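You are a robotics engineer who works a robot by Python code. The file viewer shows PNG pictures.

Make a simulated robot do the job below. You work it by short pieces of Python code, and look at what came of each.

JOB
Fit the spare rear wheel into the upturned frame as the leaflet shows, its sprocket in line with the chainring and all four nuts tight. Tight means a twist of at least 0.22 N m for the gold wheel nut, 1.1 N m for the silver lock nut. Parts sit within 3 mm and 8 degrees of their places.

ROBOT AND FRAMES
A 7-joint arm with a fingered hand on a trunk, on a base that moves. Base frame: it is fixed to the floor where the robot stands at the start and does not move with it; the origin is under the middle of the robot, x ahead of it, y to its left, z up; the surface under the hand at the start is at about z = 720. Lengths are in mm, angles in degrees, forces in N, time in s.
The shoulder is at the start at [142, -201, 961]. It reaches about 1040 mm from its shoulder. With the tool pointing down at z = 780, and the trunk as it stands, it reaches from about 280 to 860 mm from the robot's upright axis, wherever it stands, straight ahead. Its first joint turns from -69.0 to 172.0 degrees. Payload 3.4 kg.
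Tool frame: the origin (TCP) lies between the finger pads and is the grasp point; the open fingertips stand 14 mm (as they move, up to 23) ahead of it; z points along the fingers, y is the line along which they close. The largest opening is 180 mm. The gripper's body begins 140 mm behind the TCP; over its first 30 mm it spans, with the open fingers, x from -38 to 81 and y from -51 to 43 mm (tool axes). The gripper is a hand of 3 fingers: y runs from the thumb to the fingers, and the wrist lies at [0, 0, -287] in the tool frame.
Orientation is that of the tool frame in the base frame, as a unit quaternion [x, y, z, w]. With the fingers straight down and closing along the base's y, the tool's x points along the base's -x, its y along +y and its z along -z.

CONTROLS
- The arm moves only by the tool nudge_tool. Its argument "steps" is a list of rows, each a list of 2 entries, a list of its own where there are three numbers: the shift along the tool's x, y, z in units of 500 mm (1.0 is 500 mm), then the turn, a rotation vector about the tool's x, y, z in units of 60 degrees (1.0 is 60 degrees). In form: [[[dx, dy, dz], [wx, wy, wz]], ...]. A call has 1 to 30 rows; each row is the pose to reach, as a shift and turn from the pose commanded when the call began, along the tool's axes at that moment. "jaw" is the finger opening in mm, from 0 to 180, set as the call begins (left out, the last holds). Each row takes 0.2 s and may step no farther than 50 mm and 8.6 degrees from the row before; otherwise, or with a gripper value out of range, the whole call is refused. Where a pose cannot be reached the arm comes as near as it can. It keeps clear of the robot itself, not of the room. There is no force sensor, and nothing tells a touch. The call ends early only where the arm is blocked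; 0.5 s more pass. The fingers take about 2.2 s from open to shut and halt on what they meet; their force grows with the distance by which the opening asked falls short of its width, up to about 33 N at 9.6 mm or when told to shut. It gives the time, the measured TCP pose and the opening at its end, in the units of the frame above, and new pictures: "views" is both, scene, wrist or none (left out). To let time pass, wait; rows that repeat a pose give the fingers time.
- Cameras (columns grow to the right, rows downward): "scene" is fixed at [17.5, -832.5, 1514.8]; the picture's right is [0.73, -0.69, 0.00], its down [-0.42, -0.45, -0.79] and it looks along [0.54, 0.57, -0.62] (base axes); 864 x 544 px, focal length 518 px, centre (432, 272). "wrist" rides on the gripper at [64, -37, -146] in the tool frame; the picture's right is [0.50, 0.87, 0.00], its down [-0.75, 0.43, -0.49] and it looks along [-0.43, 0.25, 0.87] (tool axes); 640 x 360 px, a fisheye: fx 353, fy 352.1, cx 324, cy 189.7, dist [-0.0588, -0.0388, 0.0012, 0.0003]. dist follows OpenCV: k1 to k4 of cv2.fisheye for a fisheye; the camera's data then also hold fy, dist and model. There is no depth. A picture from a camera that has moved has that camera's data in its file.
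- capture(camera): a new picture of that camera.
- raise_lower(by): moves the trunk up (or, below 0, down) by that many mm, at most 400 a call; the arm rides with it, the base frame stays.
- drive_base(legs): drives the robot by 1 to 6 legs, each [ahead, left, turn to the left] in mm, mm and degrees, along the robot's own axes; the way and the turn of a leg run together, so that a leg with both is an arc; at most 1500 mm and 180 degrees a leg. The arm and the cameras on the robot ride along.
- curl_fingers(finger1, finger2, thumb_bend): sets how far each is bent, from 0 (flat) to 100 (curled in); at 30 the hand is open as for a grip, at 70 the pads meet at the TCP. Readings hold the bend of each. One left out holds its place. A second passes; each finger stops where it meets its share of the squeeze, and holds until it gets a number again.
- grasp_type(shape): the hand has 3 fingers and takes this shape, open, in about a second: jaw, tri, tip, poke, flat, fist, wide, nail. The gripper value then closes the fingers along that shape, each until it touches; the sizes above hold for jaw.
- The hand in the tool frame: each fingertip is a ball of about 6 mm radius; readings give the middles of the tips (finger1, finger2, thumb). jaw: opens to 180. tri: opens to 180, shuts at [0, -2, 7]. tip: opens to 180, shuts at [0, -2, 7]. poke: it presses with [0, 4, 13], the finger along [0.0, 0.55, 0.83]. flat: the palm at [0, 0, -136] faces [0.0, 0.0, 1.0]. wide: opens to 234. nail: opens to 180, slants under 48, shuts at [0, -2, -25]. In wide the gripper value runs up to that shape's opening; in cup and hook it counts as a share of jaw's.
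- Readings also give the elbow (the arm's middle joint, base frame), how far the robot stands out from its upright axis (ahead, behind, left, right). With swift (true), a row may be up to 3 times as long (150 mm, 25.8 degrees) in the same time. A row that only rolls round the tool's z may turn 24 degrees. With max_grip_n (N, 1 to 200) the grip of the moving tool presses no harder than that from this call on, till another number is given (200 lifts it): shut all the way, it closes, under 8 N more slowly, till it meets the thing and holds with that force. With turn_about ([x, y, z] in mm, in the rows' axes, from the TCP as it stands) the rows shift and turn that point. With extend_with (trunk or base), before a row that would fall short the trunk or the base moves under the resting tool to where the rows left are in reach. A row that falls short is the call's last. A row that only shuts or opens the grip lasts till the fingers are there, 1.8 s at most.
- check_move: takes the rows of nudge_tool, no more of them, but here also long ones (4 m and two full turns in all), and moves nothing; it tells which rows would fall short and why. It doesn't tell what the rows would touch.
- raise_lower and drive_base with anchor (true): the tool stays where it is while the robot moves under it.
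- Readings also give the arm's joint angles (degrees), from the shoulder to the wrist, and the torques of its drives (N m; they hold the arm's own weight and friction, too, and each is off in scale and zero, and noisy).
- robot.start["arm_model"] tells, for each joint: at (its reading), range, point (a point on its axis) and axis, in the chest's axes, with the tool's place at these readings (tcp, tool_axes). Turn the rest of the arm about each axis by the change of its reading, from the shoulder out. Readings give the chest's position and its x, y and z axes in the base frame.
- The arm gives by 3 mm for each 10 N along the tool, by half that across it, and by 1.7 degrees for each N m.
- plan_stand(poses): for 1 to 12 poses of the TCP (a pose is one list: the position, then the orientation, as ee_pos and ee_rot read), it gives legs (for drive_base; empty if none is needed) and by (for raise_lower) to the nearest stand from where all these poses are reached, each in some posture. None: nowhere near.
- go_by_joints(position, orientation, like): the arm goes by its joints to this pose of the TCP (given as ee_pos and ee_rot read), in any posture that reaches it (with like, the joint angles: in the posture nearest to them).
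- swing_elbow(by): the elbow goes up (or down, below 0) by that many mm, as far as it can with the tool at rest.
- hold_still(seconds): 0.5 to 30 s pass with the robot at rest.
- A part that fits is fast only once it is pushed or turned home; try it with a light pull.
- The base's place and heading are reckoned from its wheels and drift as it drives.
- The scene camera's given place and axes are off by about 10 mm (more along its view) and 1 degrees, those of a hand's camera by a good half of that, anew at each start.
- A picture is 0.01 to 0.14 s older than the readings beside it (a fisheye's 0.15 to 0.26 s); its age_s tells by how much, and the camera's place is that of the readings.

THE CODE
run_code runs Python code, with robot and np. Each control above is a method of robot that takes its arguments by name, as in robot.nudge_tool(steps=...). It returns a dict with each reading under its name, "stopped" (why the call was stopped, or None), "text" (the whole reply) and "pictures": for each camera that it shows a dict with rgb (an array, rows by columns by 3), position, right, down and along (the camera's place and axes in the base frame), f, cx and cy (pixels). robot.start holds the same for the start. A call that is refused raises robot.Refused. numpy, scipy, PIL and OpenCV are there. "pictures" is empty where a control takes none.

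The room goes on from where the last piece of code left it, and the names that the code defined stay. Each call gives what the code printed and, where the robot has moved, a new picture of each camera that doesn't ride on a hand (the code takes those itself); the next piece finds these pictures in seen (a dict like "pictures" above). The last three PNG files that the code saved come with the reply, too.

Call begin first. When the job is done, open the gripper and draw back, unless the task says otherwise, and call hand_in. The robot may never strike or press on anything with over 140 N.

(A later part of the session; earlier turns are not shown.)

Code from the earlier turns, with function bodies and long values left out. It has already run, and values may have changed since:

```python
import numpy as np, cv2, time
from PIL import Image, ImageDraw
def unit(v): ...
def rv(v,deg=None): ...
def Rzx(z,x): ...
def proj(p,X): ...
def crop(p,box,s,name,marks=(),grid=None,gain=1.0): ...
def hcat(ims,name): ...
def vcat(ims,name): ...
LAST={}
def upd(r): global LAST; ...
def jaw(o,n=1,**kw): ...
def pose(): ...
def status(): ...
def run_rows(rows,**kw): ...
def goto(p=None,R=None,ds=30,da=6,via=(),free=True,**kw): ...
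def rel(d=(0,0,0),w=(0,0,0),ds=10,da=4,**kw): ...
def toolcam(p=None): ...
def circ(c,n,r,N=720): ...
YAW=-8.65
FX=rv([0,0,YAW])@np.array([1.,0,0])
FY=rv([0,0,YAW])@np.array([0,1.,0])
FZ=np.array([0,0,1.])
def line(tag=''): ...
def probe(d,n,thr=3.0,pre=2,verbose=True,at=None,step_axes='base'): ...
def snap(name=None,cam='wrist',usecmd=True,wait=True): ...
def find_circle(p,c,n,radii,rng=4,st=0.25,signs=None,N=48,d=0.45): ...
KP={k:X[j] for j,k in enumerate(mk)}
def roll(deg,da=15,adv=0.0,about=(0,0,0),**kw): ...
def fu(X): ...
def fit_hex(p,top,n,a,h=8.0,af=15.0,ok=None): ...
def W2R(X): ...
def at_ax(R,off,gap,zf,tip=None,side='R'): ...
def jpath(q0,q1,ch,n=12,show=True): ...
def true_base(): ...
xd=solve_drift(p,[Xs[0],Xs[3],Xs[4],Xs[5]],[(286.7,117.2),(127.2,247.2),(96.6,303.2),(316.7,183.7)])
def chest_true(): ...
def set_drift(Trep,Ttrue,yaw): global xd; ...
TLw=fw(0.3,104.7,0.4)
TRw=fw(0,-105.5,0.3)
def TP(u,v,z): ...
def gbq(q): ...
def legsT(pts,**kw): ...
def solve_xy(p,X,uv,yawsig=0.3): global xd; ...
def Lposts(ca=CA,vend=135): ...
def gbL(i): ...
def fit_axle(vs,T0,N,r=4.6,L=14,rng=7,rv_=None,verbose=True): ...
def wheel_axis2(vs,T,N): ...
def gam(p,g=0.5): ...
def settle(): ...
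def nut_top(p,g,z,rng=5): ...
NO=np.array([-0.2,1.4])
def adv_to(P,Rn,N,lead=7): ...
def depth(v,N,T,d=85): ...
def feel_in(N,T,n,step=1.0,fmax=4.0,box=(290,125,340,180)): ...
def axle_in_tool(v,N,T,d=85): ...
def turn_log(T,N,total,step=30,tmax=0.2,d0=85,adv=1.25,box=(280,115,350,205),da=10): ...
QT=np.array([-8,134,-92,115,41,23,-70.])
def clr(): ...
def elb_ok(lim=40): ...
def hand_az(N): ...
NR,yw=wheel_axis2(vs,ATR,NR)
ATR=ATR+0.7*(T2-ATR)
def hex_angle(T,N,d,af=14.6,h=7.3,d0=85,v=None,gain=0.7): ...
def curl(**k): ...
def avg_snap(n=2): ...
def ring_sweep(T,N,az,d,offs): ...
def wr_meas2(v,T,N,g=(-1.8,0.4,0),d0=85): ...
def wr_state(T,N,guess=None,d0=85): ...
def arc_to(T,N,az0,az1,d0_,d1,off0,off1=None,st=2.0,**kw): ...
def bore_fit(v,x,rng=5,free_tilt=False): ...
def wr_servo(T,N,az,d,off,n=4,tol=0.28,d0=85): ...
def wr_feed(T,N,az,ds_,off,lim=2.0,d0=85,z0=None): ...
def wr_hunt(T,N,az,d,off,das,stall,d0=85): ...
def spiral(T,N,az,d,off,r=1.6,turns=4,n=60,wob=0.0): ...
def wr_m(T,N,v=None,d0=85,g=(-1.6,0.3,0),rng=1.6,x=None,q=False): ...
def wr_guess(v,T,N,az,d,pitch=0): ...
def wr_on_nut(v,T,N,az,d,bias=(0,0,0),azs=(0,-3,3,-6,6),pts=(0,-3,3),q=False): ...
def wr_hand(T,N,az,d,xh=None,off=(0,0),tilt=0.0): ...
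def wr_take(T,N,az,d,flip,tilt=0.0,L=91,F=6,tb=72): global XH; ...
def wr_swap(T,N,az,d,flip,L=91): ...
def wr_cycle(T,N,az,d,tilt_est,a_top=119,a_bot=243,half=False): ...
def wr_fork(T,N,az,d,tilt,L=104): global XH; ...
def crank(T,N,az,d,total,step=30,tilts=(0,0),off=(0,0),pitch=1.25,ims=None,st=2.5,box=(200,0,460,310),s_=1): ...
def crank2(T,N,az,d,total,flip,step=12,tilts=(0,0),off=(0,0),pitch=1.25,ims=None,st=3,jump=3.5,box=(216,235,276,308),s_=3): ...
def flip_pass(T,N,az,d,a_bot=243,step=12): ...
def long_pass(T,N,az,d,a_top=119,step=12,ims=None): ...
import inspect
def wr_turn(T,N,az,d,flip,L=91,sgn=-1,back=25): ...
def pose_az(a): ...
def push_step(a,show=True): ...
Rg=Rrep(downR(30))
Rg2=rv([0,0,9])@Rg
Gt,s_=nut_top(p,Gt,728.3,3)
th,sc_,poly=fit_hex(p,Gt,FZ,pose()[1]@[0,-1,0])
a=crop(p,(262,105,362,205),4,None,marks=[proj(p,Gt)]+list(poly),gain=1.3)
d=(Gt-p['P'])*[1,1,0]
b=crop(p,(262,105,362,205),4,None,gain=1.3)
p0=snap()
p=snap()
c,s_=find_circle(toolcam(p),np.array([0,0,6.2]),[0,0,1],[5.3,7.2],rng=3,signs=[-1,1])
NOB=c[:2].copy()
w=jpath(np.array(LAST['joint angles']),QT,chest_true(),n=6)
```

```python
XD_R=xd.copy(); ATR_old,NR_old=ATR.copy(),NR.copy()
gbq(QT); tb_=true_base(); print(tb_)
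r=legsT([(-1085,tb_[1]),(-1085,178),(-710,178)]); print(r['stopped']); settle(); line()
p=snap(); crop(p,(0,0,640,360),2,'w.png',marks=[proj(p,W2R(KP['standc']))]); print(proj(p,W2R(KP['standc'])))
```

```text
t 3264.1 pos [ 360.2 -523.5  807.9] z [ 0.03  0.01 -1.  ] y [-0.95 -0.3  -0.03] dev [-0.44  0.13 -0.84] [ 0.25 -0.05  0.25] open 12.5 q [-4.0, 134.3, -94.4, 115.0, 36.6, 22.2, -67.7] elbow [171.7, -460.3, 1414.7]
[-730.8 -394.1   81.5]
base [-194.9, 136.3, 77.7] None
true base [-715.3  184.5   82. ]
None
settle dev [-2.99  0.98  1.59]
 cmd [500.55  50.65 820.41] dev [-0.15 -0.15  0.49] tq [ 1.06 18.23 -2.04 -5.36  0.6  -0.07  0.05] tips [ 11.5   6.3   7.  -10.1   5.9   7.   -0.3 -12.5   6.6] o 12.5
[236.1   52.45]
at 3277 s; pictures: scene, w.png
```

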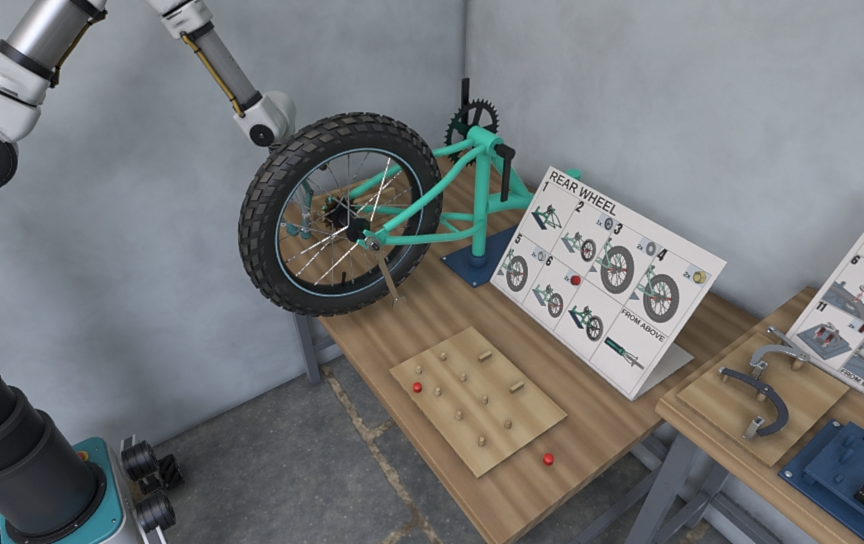

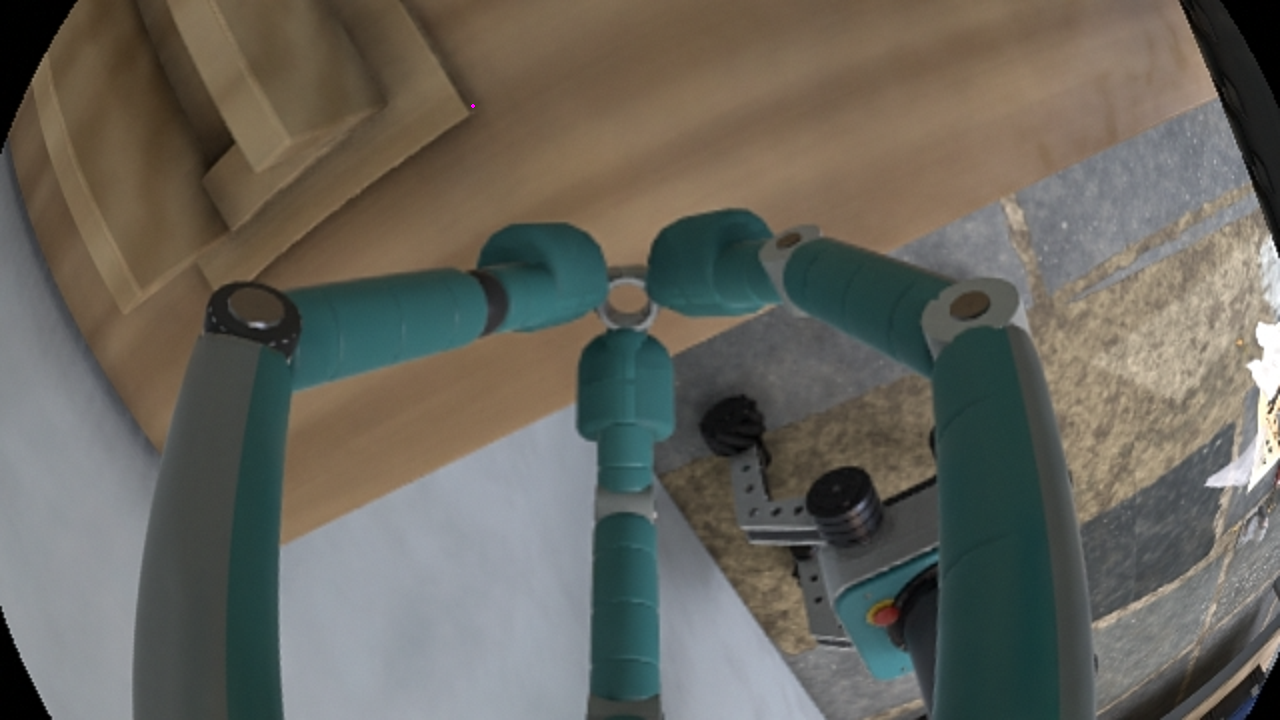

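```python
solve_xy(p,[KP['standc']],[(235.8,56.3)],yawsig=0.2)
LP=Lposts(ca=-60,vend=145); cht=chest_true()
q=np.array(LAST['joint angles'])
for i in range(4):
    w=jpath(q,LP[i][0],cht,n=6,show=False); print(i,np.round(LP[i][0]),{k:(round(v[0]),v[1]) for k,v in w.items()}); q=LP[i][0]
```

```text
drift [ 5.97 80.62 -0.   -0.   -0.    4.24] res [0.]
0 [ -5. 131. -96. 112.  38.  25. -69.] {'palm': (77, 'wheel'), 'cam': (80, 'wheel'), 'fing': (47, 'stand'), 'upper': (210, 'wall'), 'elbow': (166, 'wall'), 'fore': (121, 'wheel'), 'wrist': (99, 'wheel')}
1 [ -6. 137. -85. 101. -25.  39.  -6.] {'palm': (77, 'wheel'), 'cam': (80, 'wheel'), 'fing': (34, 'wheel'), 'upper': (198, 'wall'), 'elbow': (154, 'wall'), 'fore': (121, 'wheel'), 'wrist': (99, 'wheel')}
2 [-11. 130. -68.  90. -58.  72.  22.] {'palm': (95, 'wall'), 'cam': (121, 'wheel'), 'fing': (34, 'wheel'), 'upper': (178, 'wall'), 'elbow': (134, 'wall'), 'fore': (96, 'wall'), 'wrist': (77, 'wall')}
3 [-26. 114. -47.  76. -81. 107.  28.] {'palm': (63, 'wall'), 'cam': (164, 'wheel'), 'fing': (48, 'wheel'), 'upper': (161, 'wall'), 'elbow': (118, 'wall'), 'fore': (64, 'wall'), 'wrist': (59, 'wall')}
at 3277 s; pictures: none, as the robot has not moved
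```

```python
for i in range(4): gbL(i)
clr(); line()
print(np.round(fu(TLw),1),np.round(fu(TRw),1))
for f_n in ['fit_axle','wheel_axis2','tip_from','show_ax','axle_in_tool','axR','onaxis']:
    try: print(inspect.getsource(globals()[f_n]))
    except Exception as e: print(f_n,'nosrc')
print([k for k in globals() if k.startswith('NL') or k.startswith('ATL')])
p=snap(); crop(gam(p,0.7),(0,0,640,360),2,'w.png',marks=[proj(p,W2R(TLw))])
```

```text
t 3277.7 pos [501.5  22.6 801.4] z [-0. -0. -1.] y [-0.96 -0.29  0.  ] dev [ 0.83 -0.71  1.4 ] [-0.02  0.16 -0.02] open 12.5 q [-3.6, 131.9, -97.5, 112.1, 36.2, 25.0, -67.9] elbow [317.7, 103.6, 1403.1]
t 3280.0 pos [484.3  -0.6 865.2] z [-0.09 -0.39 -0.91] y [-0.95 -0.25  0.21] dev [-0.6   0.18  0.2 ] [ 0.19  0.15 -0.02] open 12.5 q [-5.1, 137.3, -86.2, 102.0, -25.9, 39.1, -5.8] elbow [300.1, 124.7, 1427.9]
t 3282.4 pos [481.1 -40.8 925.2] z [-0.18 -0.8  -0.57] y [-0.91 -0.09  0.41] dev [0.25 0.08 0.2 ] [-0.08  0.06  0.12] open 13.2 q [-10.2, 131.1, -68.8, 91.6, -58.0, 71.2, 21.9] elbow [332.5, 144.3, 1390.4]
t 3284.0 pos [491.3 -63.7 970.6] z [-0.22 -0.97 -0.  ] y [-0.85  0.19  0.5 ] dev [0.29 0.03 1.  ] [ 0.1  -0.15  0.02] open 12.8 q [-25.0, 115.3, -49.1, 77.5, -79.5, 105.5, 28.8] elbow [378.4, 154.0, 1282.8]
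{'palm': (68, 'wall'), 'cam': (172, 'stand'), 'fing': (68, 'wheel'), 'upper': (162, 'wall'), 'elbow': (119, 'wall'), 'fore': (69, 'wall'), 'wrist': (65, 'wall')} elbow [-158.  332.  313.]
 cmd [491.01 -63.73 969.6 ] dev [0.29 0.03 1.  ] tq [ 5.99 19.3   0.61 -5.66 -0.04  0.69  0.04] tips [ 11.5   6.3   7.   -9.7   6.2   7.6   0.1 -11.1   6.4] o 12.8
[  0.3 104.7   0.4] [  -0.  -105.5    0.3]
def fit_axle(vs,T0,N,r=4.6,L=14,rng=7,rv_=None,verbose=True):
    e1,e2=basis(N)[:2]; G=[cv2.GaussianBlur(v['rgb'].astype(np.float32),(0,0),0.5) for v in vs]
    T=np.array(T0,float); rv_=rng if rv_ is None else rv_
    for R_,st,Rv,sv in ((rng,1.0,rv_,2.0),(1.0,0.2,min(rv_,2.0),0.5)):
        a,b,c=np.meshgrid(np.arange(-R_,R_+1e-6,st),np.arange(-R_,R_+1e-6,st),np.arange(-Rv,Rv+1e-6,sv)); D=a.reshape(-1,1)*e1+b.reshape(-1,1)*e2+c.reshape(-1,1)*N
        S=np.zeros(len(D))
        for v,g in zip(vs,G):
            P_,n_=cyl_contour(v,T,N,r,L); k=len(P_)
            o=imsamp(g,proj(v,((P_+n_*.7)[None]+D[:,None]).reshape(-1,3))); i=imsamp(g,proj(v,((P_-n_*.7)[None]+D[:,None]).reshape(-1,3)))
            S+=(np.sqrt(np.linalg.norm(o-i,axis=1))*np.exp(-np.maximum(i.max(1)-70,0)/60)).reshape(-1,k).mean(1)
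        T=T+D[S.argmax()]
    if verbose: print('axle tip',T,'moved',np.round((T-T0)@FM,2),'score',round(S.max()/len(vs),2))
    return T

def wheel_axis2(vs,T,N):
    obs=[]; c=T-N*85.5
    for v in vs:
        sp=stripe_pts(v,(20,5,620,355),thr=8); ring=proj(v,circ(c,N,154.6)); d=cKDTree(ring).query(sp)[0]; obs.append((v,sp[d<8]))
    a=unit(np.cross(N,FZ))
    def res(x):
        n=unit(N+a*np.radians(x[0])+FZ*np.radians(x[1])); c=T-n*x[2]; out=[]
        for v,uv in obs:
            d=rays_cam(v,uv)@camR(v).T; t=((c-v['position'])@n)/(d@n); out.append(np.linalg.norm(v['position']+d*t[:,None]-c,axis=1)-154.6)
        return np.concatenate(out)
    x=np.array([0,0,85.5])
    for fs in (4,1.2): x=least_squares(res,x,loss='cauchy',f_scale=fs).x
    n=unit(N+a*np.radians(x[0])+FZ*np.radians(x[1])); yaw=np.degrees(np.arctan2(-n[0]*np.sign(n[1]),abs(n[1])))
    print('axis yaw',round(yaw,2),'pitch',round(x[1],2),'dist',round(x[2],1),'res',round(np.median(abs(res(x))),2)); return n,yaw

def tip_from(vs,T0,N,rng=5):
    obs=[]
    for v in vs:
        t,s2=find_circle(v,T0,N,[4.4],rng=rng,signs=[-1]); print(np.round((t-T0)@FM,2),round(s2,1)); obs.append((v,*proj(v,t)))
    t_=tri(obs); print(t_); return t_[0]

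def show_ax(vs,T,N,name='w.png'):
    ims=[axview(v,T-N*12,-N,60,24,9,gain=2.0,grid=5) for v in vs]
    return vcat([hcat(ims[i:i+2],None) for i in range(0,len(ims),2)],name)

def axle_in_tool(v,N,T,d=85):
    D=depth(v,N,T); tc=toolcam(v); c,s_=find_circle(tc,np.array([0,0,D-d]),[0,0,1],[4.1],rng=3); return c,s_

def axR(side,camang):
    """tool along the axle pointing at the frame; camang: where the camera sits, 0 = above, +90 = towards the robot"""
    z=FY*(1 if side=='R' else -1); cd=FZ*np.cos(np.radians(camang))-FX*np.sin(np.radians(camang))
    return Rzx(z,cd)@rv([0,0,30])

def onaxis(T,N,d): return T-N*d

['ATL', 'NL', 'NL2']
at 3284 s; pictures: scene, w.png
```

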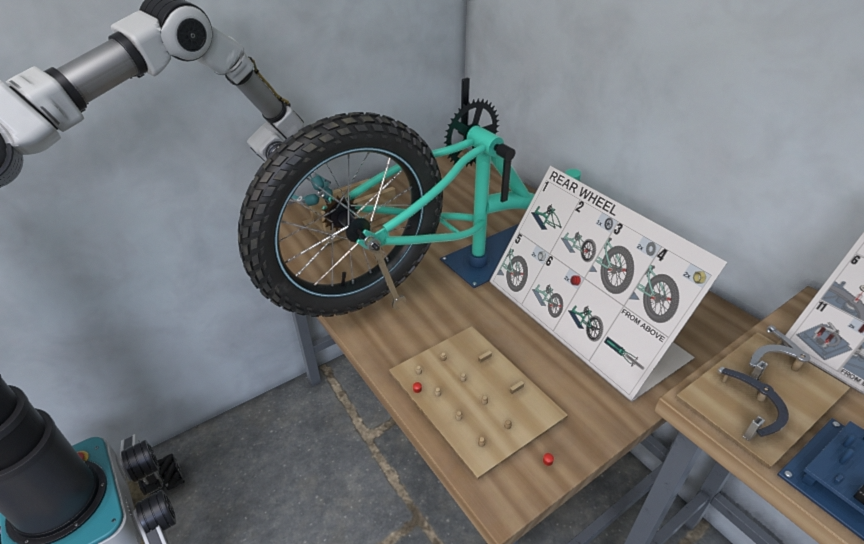

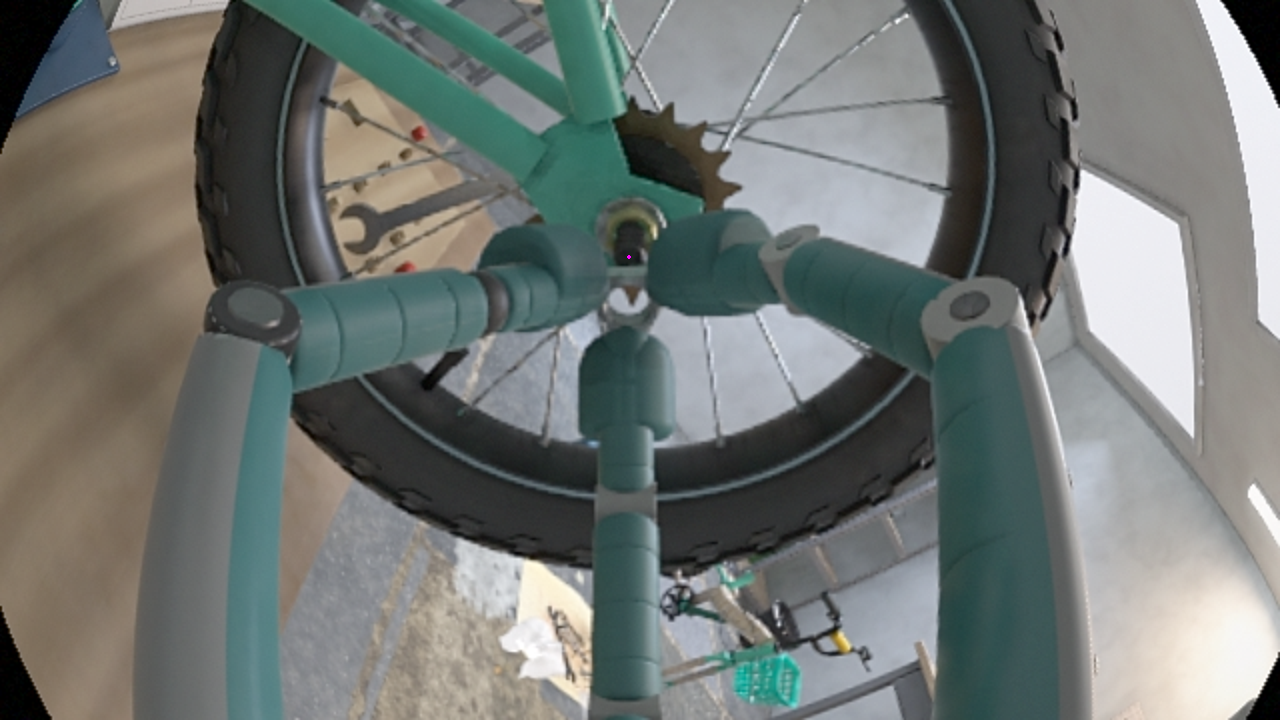

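```python
NL=unit(rv(xd[3:]).T@FY); T0=W2R(TLw)
vs=[avg_snap()]
for d_ in (-70,-70):
    roll(d_,da=15); vs.append(avg_snap()); elb_ok()
ATL=fit_axle(vs,T0,NL,rng=5); n_,yw=wheel_axis2(vs,ATL,NL); print(NL,n_,YAW-yw,xd)
print([round(depth(v,n_,ATL)-85-((ATL-v['P'])@v['R'][:,2]),1) for v in vs])
hcat([crop(gam(v,0.7),(280,90,350,180),5,None,marks=[proj(v,ATL)]+list(proj(v,circ(ATL,n_,4.6,12)))) for v in vs],'w.png'); status()
```

```text
axle tip [ 480.8  -107.86  969.6 ] moved [-0.77 -4.96 -0.4 ] score 6.8
axis yaw -13.02 pitch -0.09 dist 80.6 res 0.83
[0.22 0.97 0.  ] [ 0.23  0.97 -0.  ] 4.368289384257219 [ 5.97 80.62 -0.   -0.   -0.    4.24]
[np.float64(-4.2), np.float64(-4.8), np.float64(-3.7)]
t 3288.7 pos [491.4 -65.2 968.4] z [-0.22 -0.97  0.  ] y [ 0.96 -0.22  0.17] dev [ 0.39 -1.47 -1.2 ] [-0.2   0.03  0.02] open 12.4 q [-33.2, 118.2, -48.0, 77.3, -73.9, 100.7, -112.5] elbow [379.2, 176.4, 1285.0]
at 3289 s; pictures: scene, w.png
```

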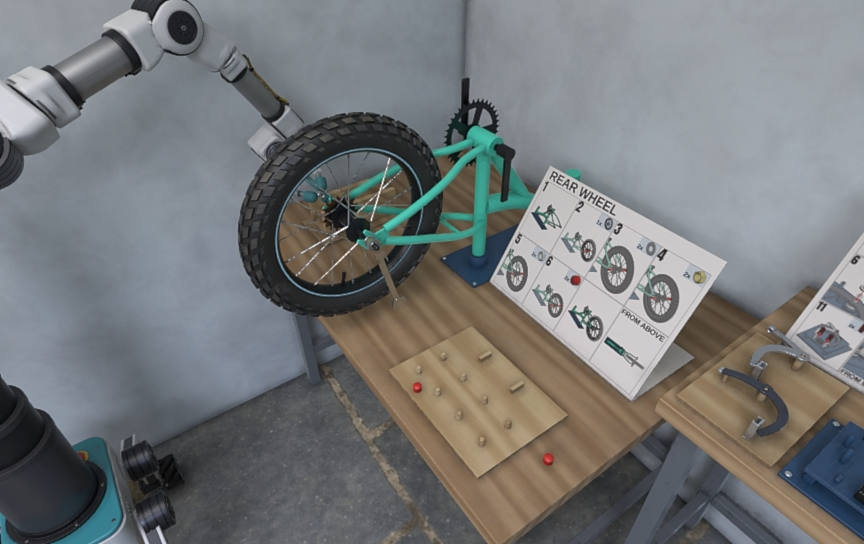

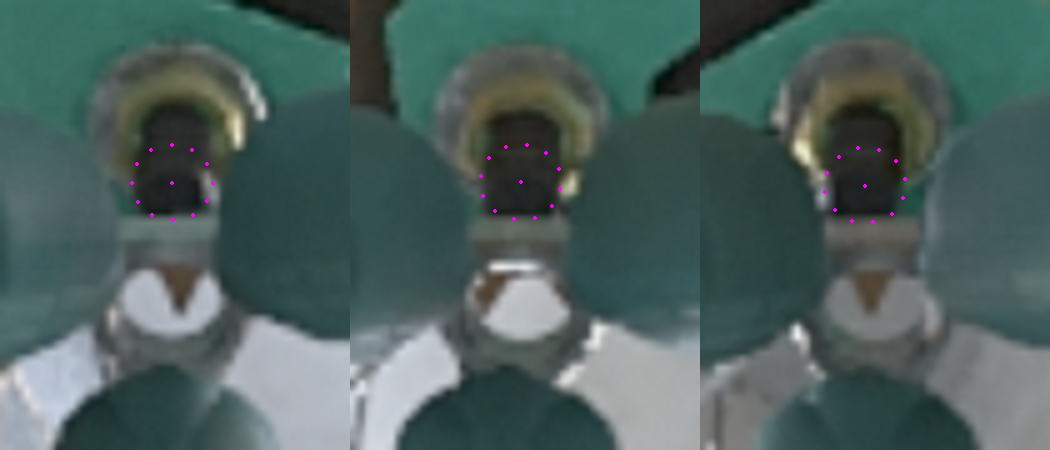

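```python
NL=unit(n_*[1,1,0]); ATL=ATL+NL*4.3
ATL=fit_axle(vs,ATL,NL,rng=2,rv_=0.01); print([round(depth(v,NL,ATL)-85-((ATL-v['P'])@v['R'][:,2]),1) for v in vs])
set_drift(ATL,TLw,YAW-yw)
roll(-40,da=15)
Rn=Rzx(-NL,pose()[1][:,0]); v=avg_snap(); c,s_=find_circle(toolcam(v),np.array([0,0,6.2]),[0,0,1],[5.3,7.2],rng=3,signs=[-1,1]); print('nut in tool',c,s_,NOB,NO)
goto(at_ax(Rn,NOB,16,14,tip=ATL),Rn,ds=4,free=False)
adv_to(at_ax(Rn,NOB,4,14,tip=ATL),Rn,NL); v=avg_snap(); print('D',depth(v,NL,ATL), np.round(v['R'].T@(ATL-v['P']),1)); status(); clr()
crop(gam(v,0.6),(280,100,350,190),8,'w.png',marks=[proj(v,ATL)]+list(proj(v,circ(ATL-NL*22.4,NL,4.6,12))))
```

```text
axle tip [ 481.96 -103.74  969.8 ] moved [ 0.2  -0.04  0.2 ] score 5.69
[np.float64(0.2), np.float64(-0.5), np.float64(0.6)]
xd [ 6.32 81.28  0.2   0.    0.    4.37]
nut in tool [-3.    0.68  6.2 ] 2.886785979779404 [0.44 0.85] [-0.2  1.4]
D 102.36695115625032 [ 0.4  0.5 18.2]
t 3293.9 pos [486.5 -86.5 969.9] z [-0.23 -0.97  0.  ] y [ 0.84 -0.2  -0.5 ] dev [ 0.98 -0.41 -0.71] [-0.13 -0.05 -0.09] open 11.8 q [-28.8, 117.6, -52.7, 79.4, -75.5, 99.3, -151.5] elbow [376.9, 164.4, 1290.2]
{'palm': (90, 'wall'), 'cam': (152, 'stand'), 'fing': (52, 'wheel'), 'upper': (148, 'wall'), 'elbow': (105, 'wall'), 'fore': (91, 'wall'), 'wrist': (88, 'wall')} elbow [-162.  342.  321.]
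at 3294 s; pictures: scene, w.png
```

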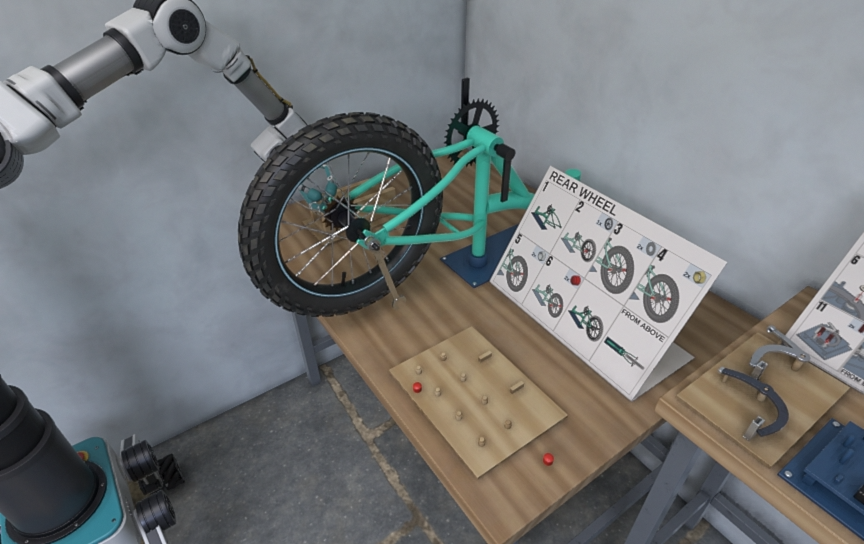

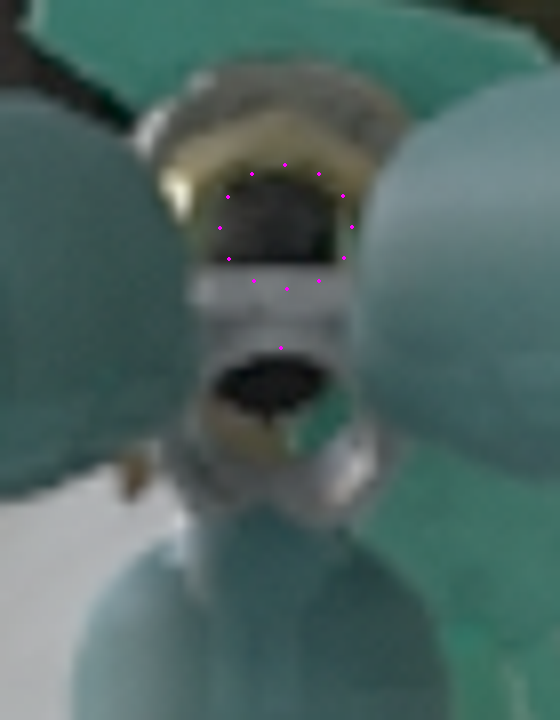

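```python
out=feel_in(NL,ATL,10,step=1.0,fmax=4.0)
```

```text
[(np.float64(101.48), np.float64(0.5)), (np.float64(101.33), np.float64(-0.3)), (np.float64(99.97), np.float64(-0.3)), (np.float64(99.19), np.float64(-0.1)), (np.float64(98.57), np.float64(0.4)), (np.float64(97.93), np.float64(0.2)), (np.float64(97.45), np.float64(1.3)), (np.float64(95.47), np.float64(0.3)), (np.float64(94.89), np.float64(0.7)), (np.float64(93.53), np.float64(1.4))]
 cmd [483.26 -95.83 970.61] dev [ 0.34  0.03 -0.51] tq [ 6.24 18.15 -1.22 -5.02 -0.09  0.53  0.07] tips [ 12.2   5.9   7.3  -8.7   4.3   6.5   0.1 -11.1   6.4] o 11.5
at 3304 s; pictures: scene, w.png
```

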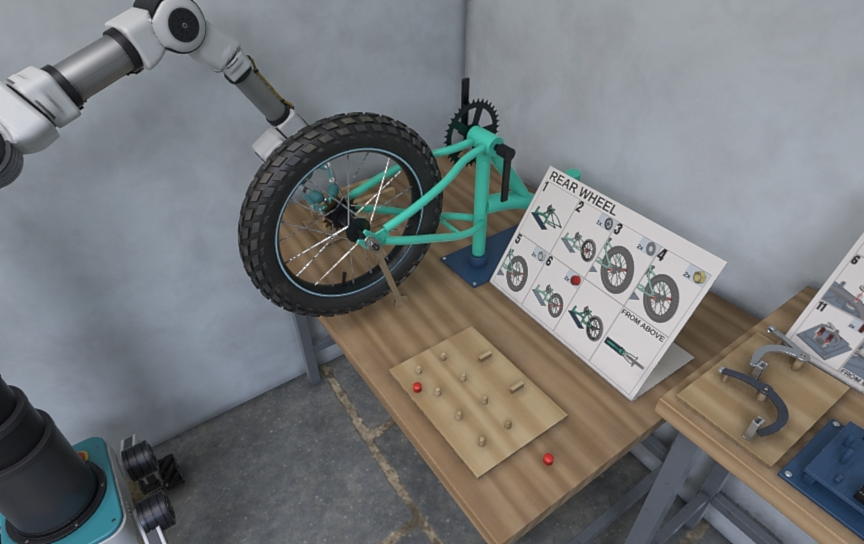

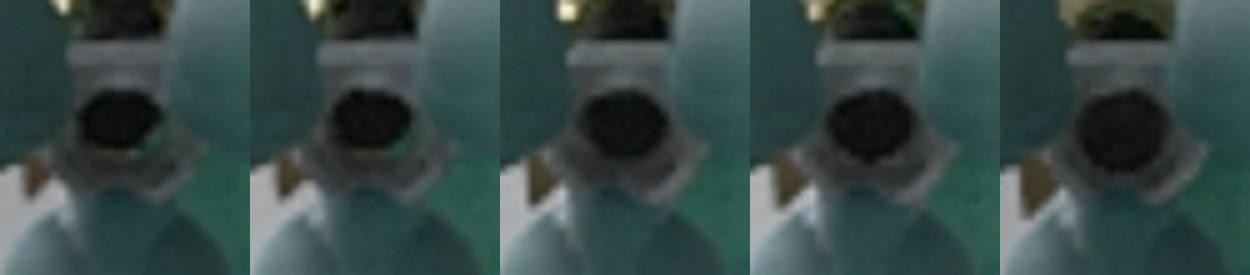

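```python
out=feel_in(NL,ATL,15,step=1.0,fmax=4.0)
```

```text
[(np.float64(92.98), np.float64(-0.9)), (np.float64(91.71), np.float64(-0.4)), (np.float64(90.09), np.float64(-0.8)), (np.float64(88.83), np.float64(-0.7)), (np.float64(88.78), np.float64(0.6))]
 cmd [ 482.14 -100.7   970.61] dev [ 1.46  0.5  -1.11] tq [ 5.97 18.63 -1.46 -4.15  0.08  0.87  0.04] tips [ 7.8  4.1  5.8 -6.3  3.   5.7  0.1 -7.3  5.9] o 8.7
at 3314 s; pictures: scene, w.png
```

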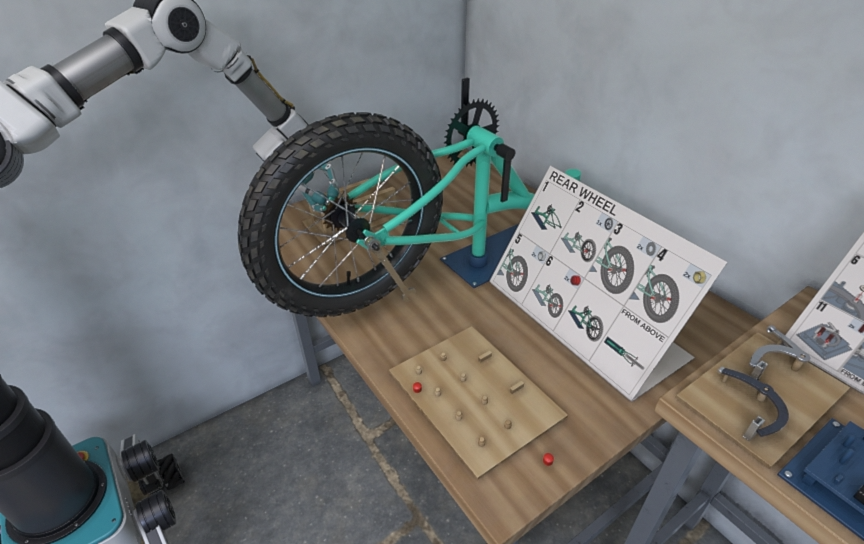

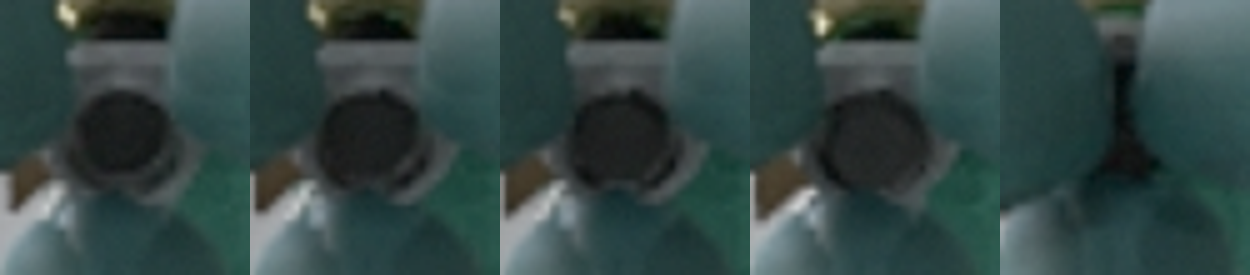

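```python
s1=snap(cam='scene'); upd(robot.hold_still(seconds=3)); s2=snap(cam='scene'); v=avg_snap()
box=(230,100,460,330)
hcat([crop(s1,box,3,None,gain=1.3),crop(s2,box,3,None,gain=1.3)],'s.png')
crop(gam(v,0.7),(0,0,640,360),2,'w.png'); line()
```

```text
cmd [ 482.14 -100.7   970.61] dev [ 1.46  0.6  -1.11] tq [ 5.62 17.94 -2.08 -4.66  0.    0.93  0.01] tips [ 7.8  4.1  5.8 -6.3  3.   5.7  0.1 -7.3  5.9] o 8.6
at 3318 s; pictures: scene, s.png, w.png
```

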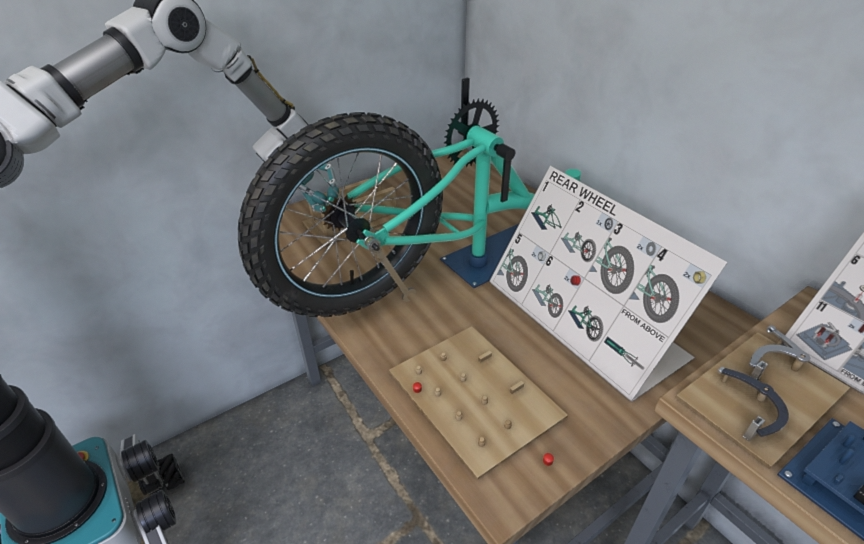

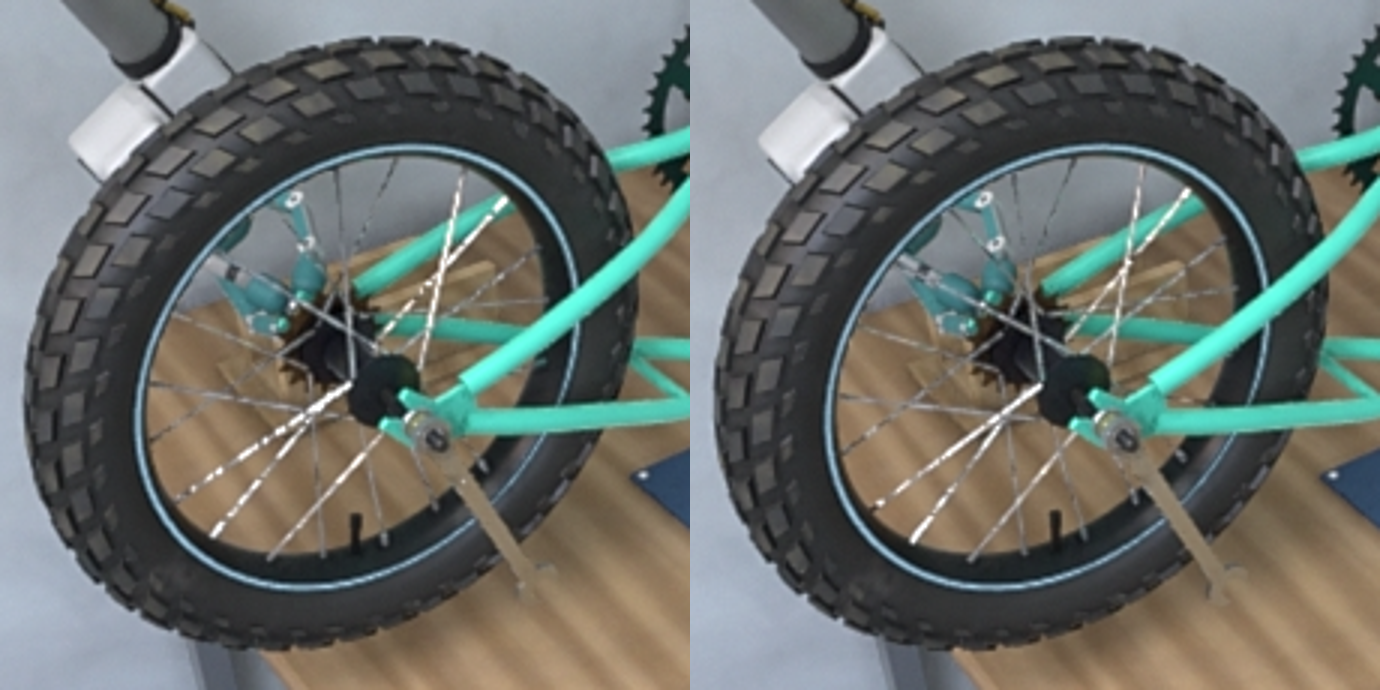

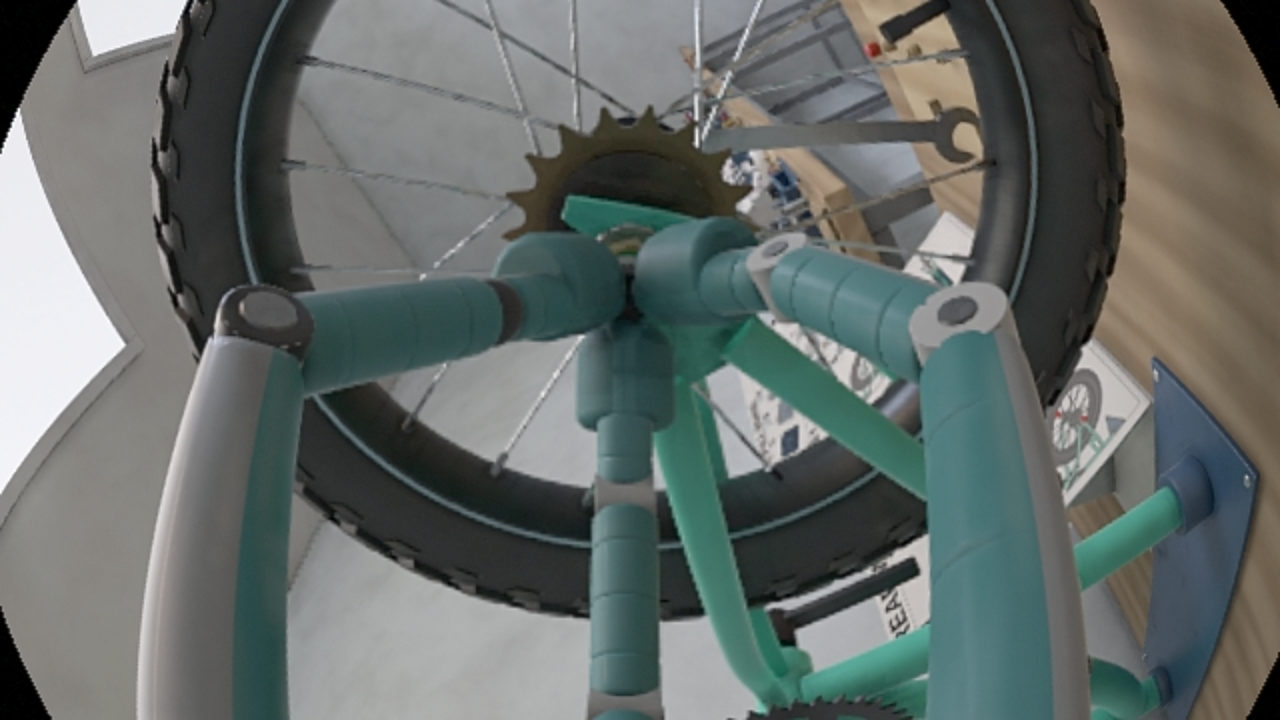

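```python
v_a=v
jaw(28,1,max_grip_n=6); rel(NL*8,ds=3); v=avg_snap(); s3=snap(cam='scene'); upd(robot.hold_still(seconds=4)); v_b=avg_snap(); s4=snap(cam='scene')
def sideview(v,dv,name=None):
    # the plane dv mm from the left tip, seen from the left, true frame axes
    Rd=rv(xd[3:]).T; o=ATL-NL*dv; ex=-(Rd@FX); ey=-FZ
    gx,gy=np.meshgrid(np.arange(-200,200,0.8),np.arange(-60,220,0.8)); X=o+gx[...,None]*ex+gy[...,None]*ey
    uv=proj(v,X.reshape(-1,3)).reshape(*gx.shape,2).astype(np.float32); return Image.fromarray(cv2.remap(gam(v,0.7)['rgb'],uv[...,0],uv[...,1],cv2.INTER_LINEAR))
vcat([hcat([sideview(x,194) for x in (vs[2],v_a,v_b)],None),hcat([sideview(x,105) for x in (vs[2],v_a,v_b)],None)],'w.png')
hcat([crop(s3,box,3,None,gain=1.3),crop(s4,box,3,None,gain=1.3)],'s.png')
crop(gam(v_b,0.6),(280,100,350,190),8,'n.png')
```

```text
at 3325 s; pictures: scene, w.png, s.png, n.png
```

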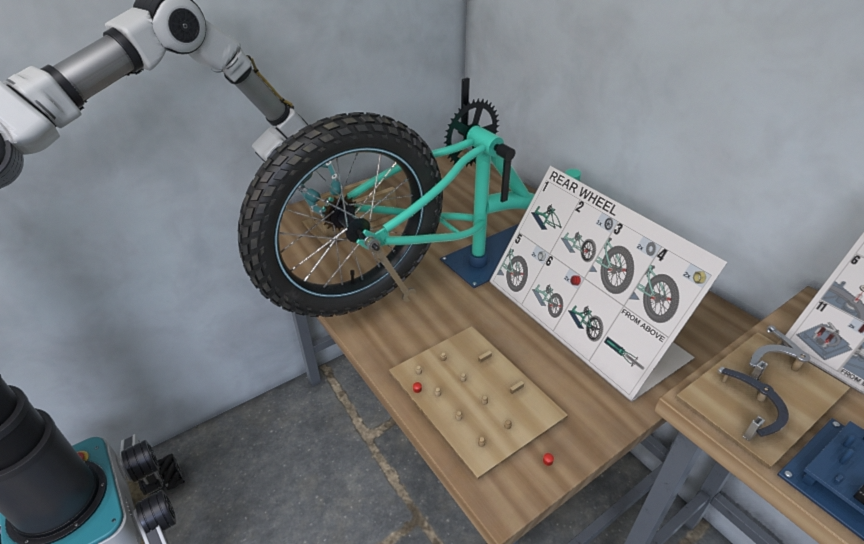

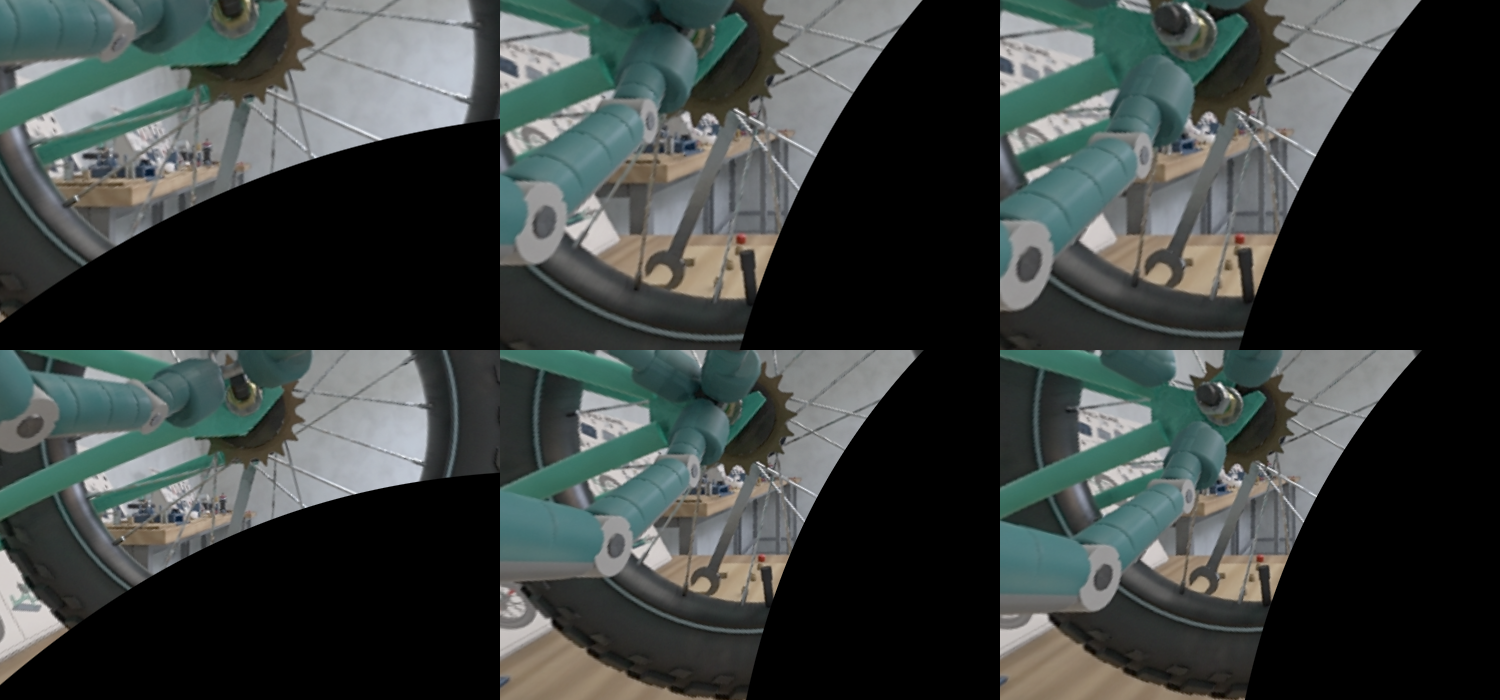

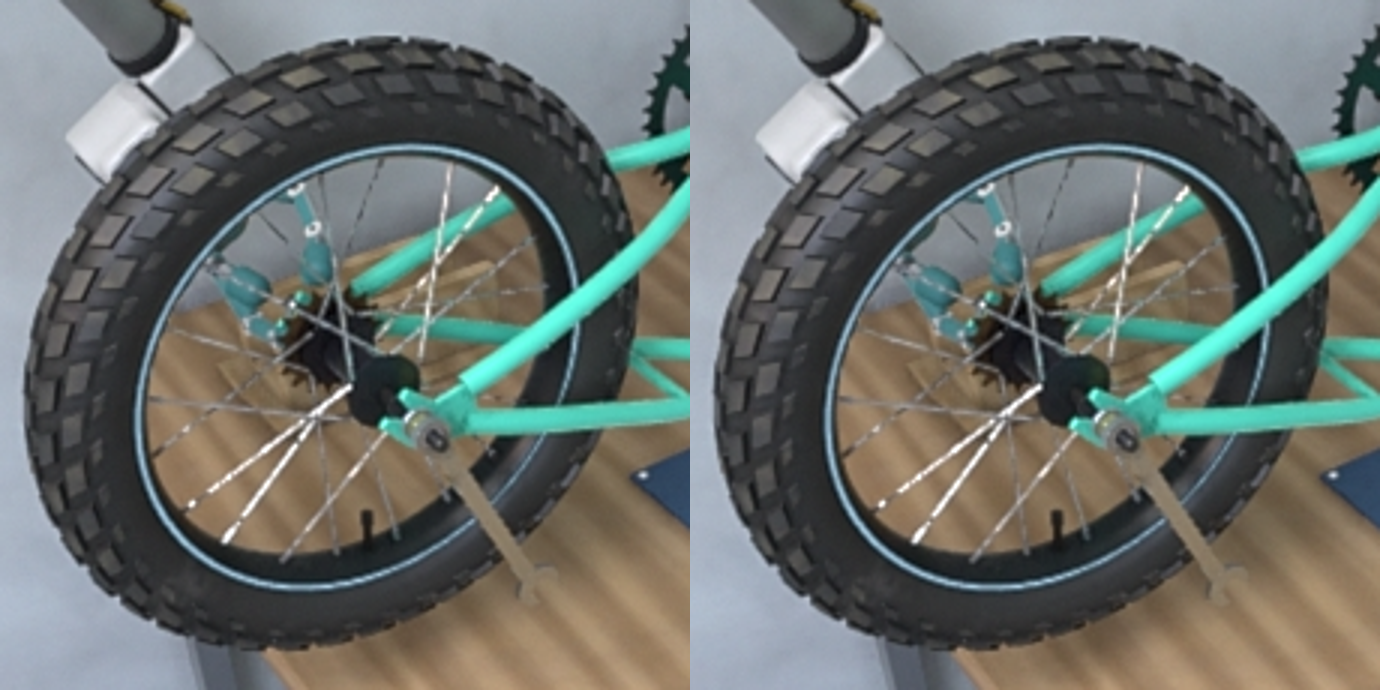

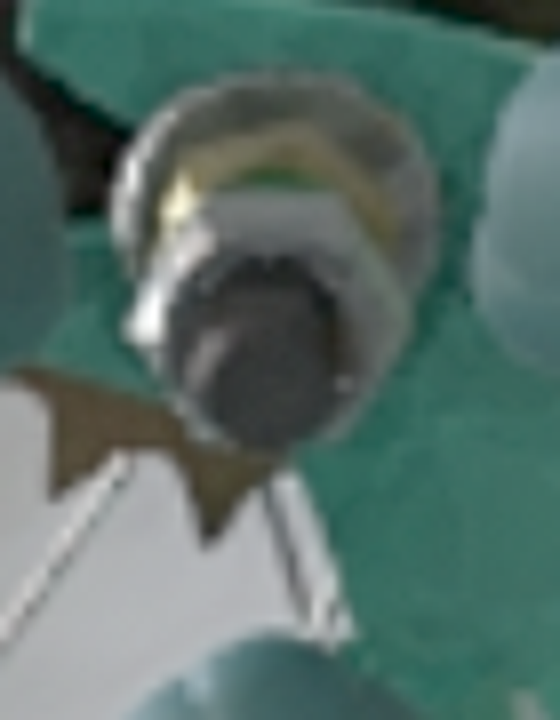

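```python
th,im,z=hex_angle(ATL,NL,8.6); print(th,z,hand_az(NL))
ims=[im]
Dw=80.3
R=pose()[1]; v=snap(); D=depth(v,NL,ATL); P=pose()[0]; a=(ATL-P)@NL+(D-Dw)
adv_to(ATL-NL*a,R,NL,lead=6); v=avg_snap(); D=depth(v,NL,ATL); c,s_=axle_in_tool(v,NL,ATL); print('depth',D,c,s_)
th,im,z=hex_angle(ATL,NL,8.6,v=v); print(th,z); ims.append(im); ims.append(crop(gam(v,0.6),(275,110,355,210),4,None)); hcat(ims,'w.png'); line()
```

```text
0.0 7.6 -119.99995775073276
depth 80.50061542652323 [-2.59 -1.64 -4.5 ] 5.171645979797113
2.0 7.6
 cmd [ 480.96 -108.07  969.8 ] dev [-0.56 -0.43  0.4 ] tq [ 5.85 18.93 -0.9  -5.15 -0.16  0.62  0.01] tips [ 17.9  10.9   6.9 -16.9   9.6   7.3   0.1 -20.4   8.3] o 28.0
at 3327 s; pictures: scene, w.png
```

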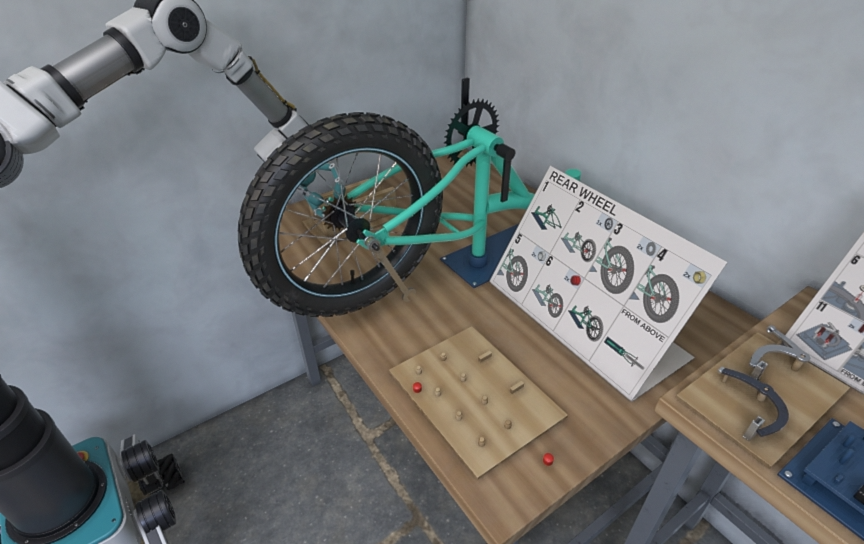

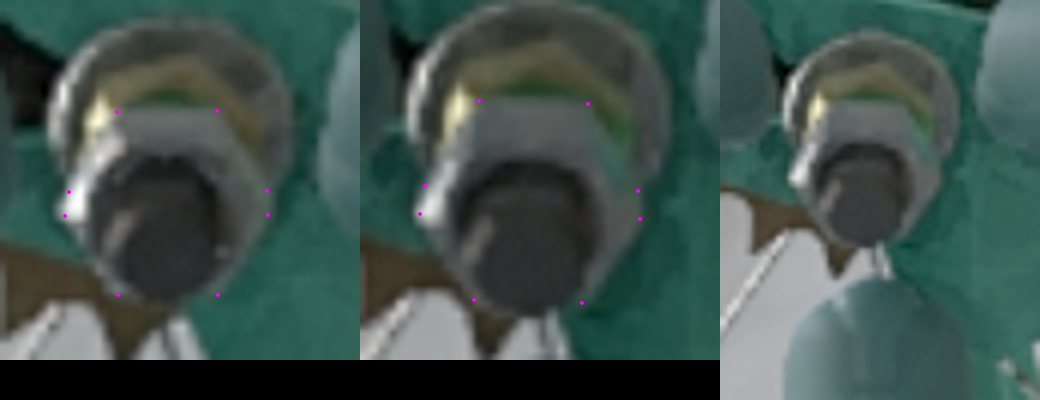

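```python
jaw(0,1,max_grip_n=6); line()
out=feel_in(NL,ATL,4,step=0.7,fmax=2.5)
```

```text
cmd [ 480.96 -108.07  969.8 ] dev [-0.66 -0.63  0.6 ] tq [ 5.87 18.43 -0.86 -4.81 -0.17  0.48  0.09] tips [ 10.    5.    5.5  -9.7   6.2   7.2   0.2 -12.8   7.4] o 14.4
[(np.float64(80.23), np.float64(-1.2)), (np.float64(80.31), np.float64(0.1)), (np.float64(79.81), np.float64(2.3)), (np.float64(79.59), np.float64(3.8))]
 cmd [ 480.33 -110.79  969.8 ] dev [-0.13  2.09 -0.3 ] tq [ 4.76 17.49 -2.5  -5.13 -0.76  0.59 -0.01] tips [  9.8   5.4   7.3  -8.4   6.3   7.3   0.3 -12.6   6. ] o 14.3
at 3332 s; pictures: scene, w.png
```

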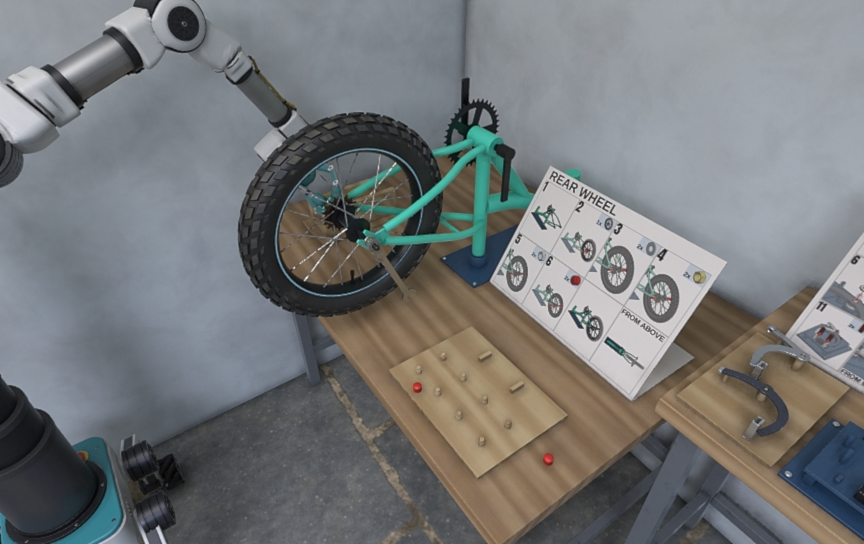

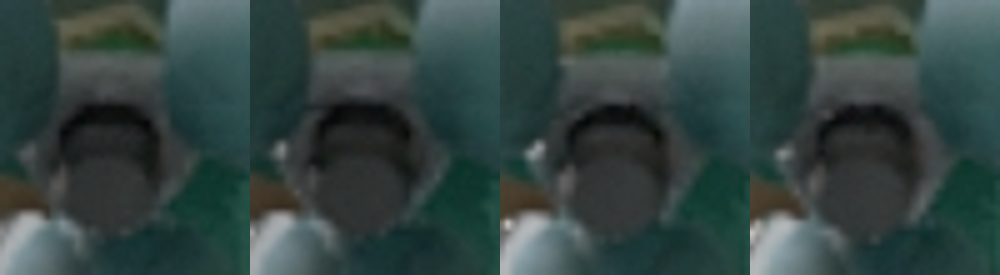

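```python
rel(NL*0.6)
done=turn_log(ATL,NL,240,step=40,tmax=0.2,adv=1.0); elb_ok(); status(); TURNL=done
```

```text
40 D 79.11 t7 0.1 F [ 3.1 -1.1 -0.6] rot [ 0.1  0.  -0.3] o 14.5 [  7.    8.5  -7.5   6.1  -0.1 -14. ]
80 D 78.94 t7 0.1 F [-0.5 -2.   3.5] rot [-0.1 -0.2 -0.3] o 14.9 [ 12.    4.6 -10.4   6.4  -0.1 -11.4]
120 D 78.49 t7 0.11 F [0.3 1.5 0.9] rot [-0.3 -0.1 -0.1] o 13.7 [  8.5   6.  -10.7   5.8   0.  -11.6]
160 D 77.76 t7 0.2 F [5.1 2.6 5. ] rot [-0.5 -0.1 -0. ] o 13.2 [ 10.4   2.4  -8.6   9.9  -0.5 -11.6]
200 D 77.88 t7 0.21 F [-2.   4.1 -0. ] rot [ 0.1  0.1 -0.3] o 15.3 [  9.7   7.2  -9.2   6.7   0.3 -11.8]
240 D 78.62 t7 0.1 F [1.6 3.5 1.3] rot [ 0.   0.1 -0.2] o 13.6 [  9.9   6.3 -11.9   4.9   0.1 -10.9]
t 3344.4 pos [ 481.6 -110.4  970.2] z [-0.23 -0.97 -0.  ] y [-0.84  0.2  -0.5 ] dev [1.29 0.46 0.4 ] [ 0.05  0.06 -0.23] open 13.6 q [-48.0, 125.5, -55.9, 81.5, -59.6, 83.1, 83.4] elbow [368.2, 238.0, 1281.4]
at 3344 s; pictures: scene, w.png
```

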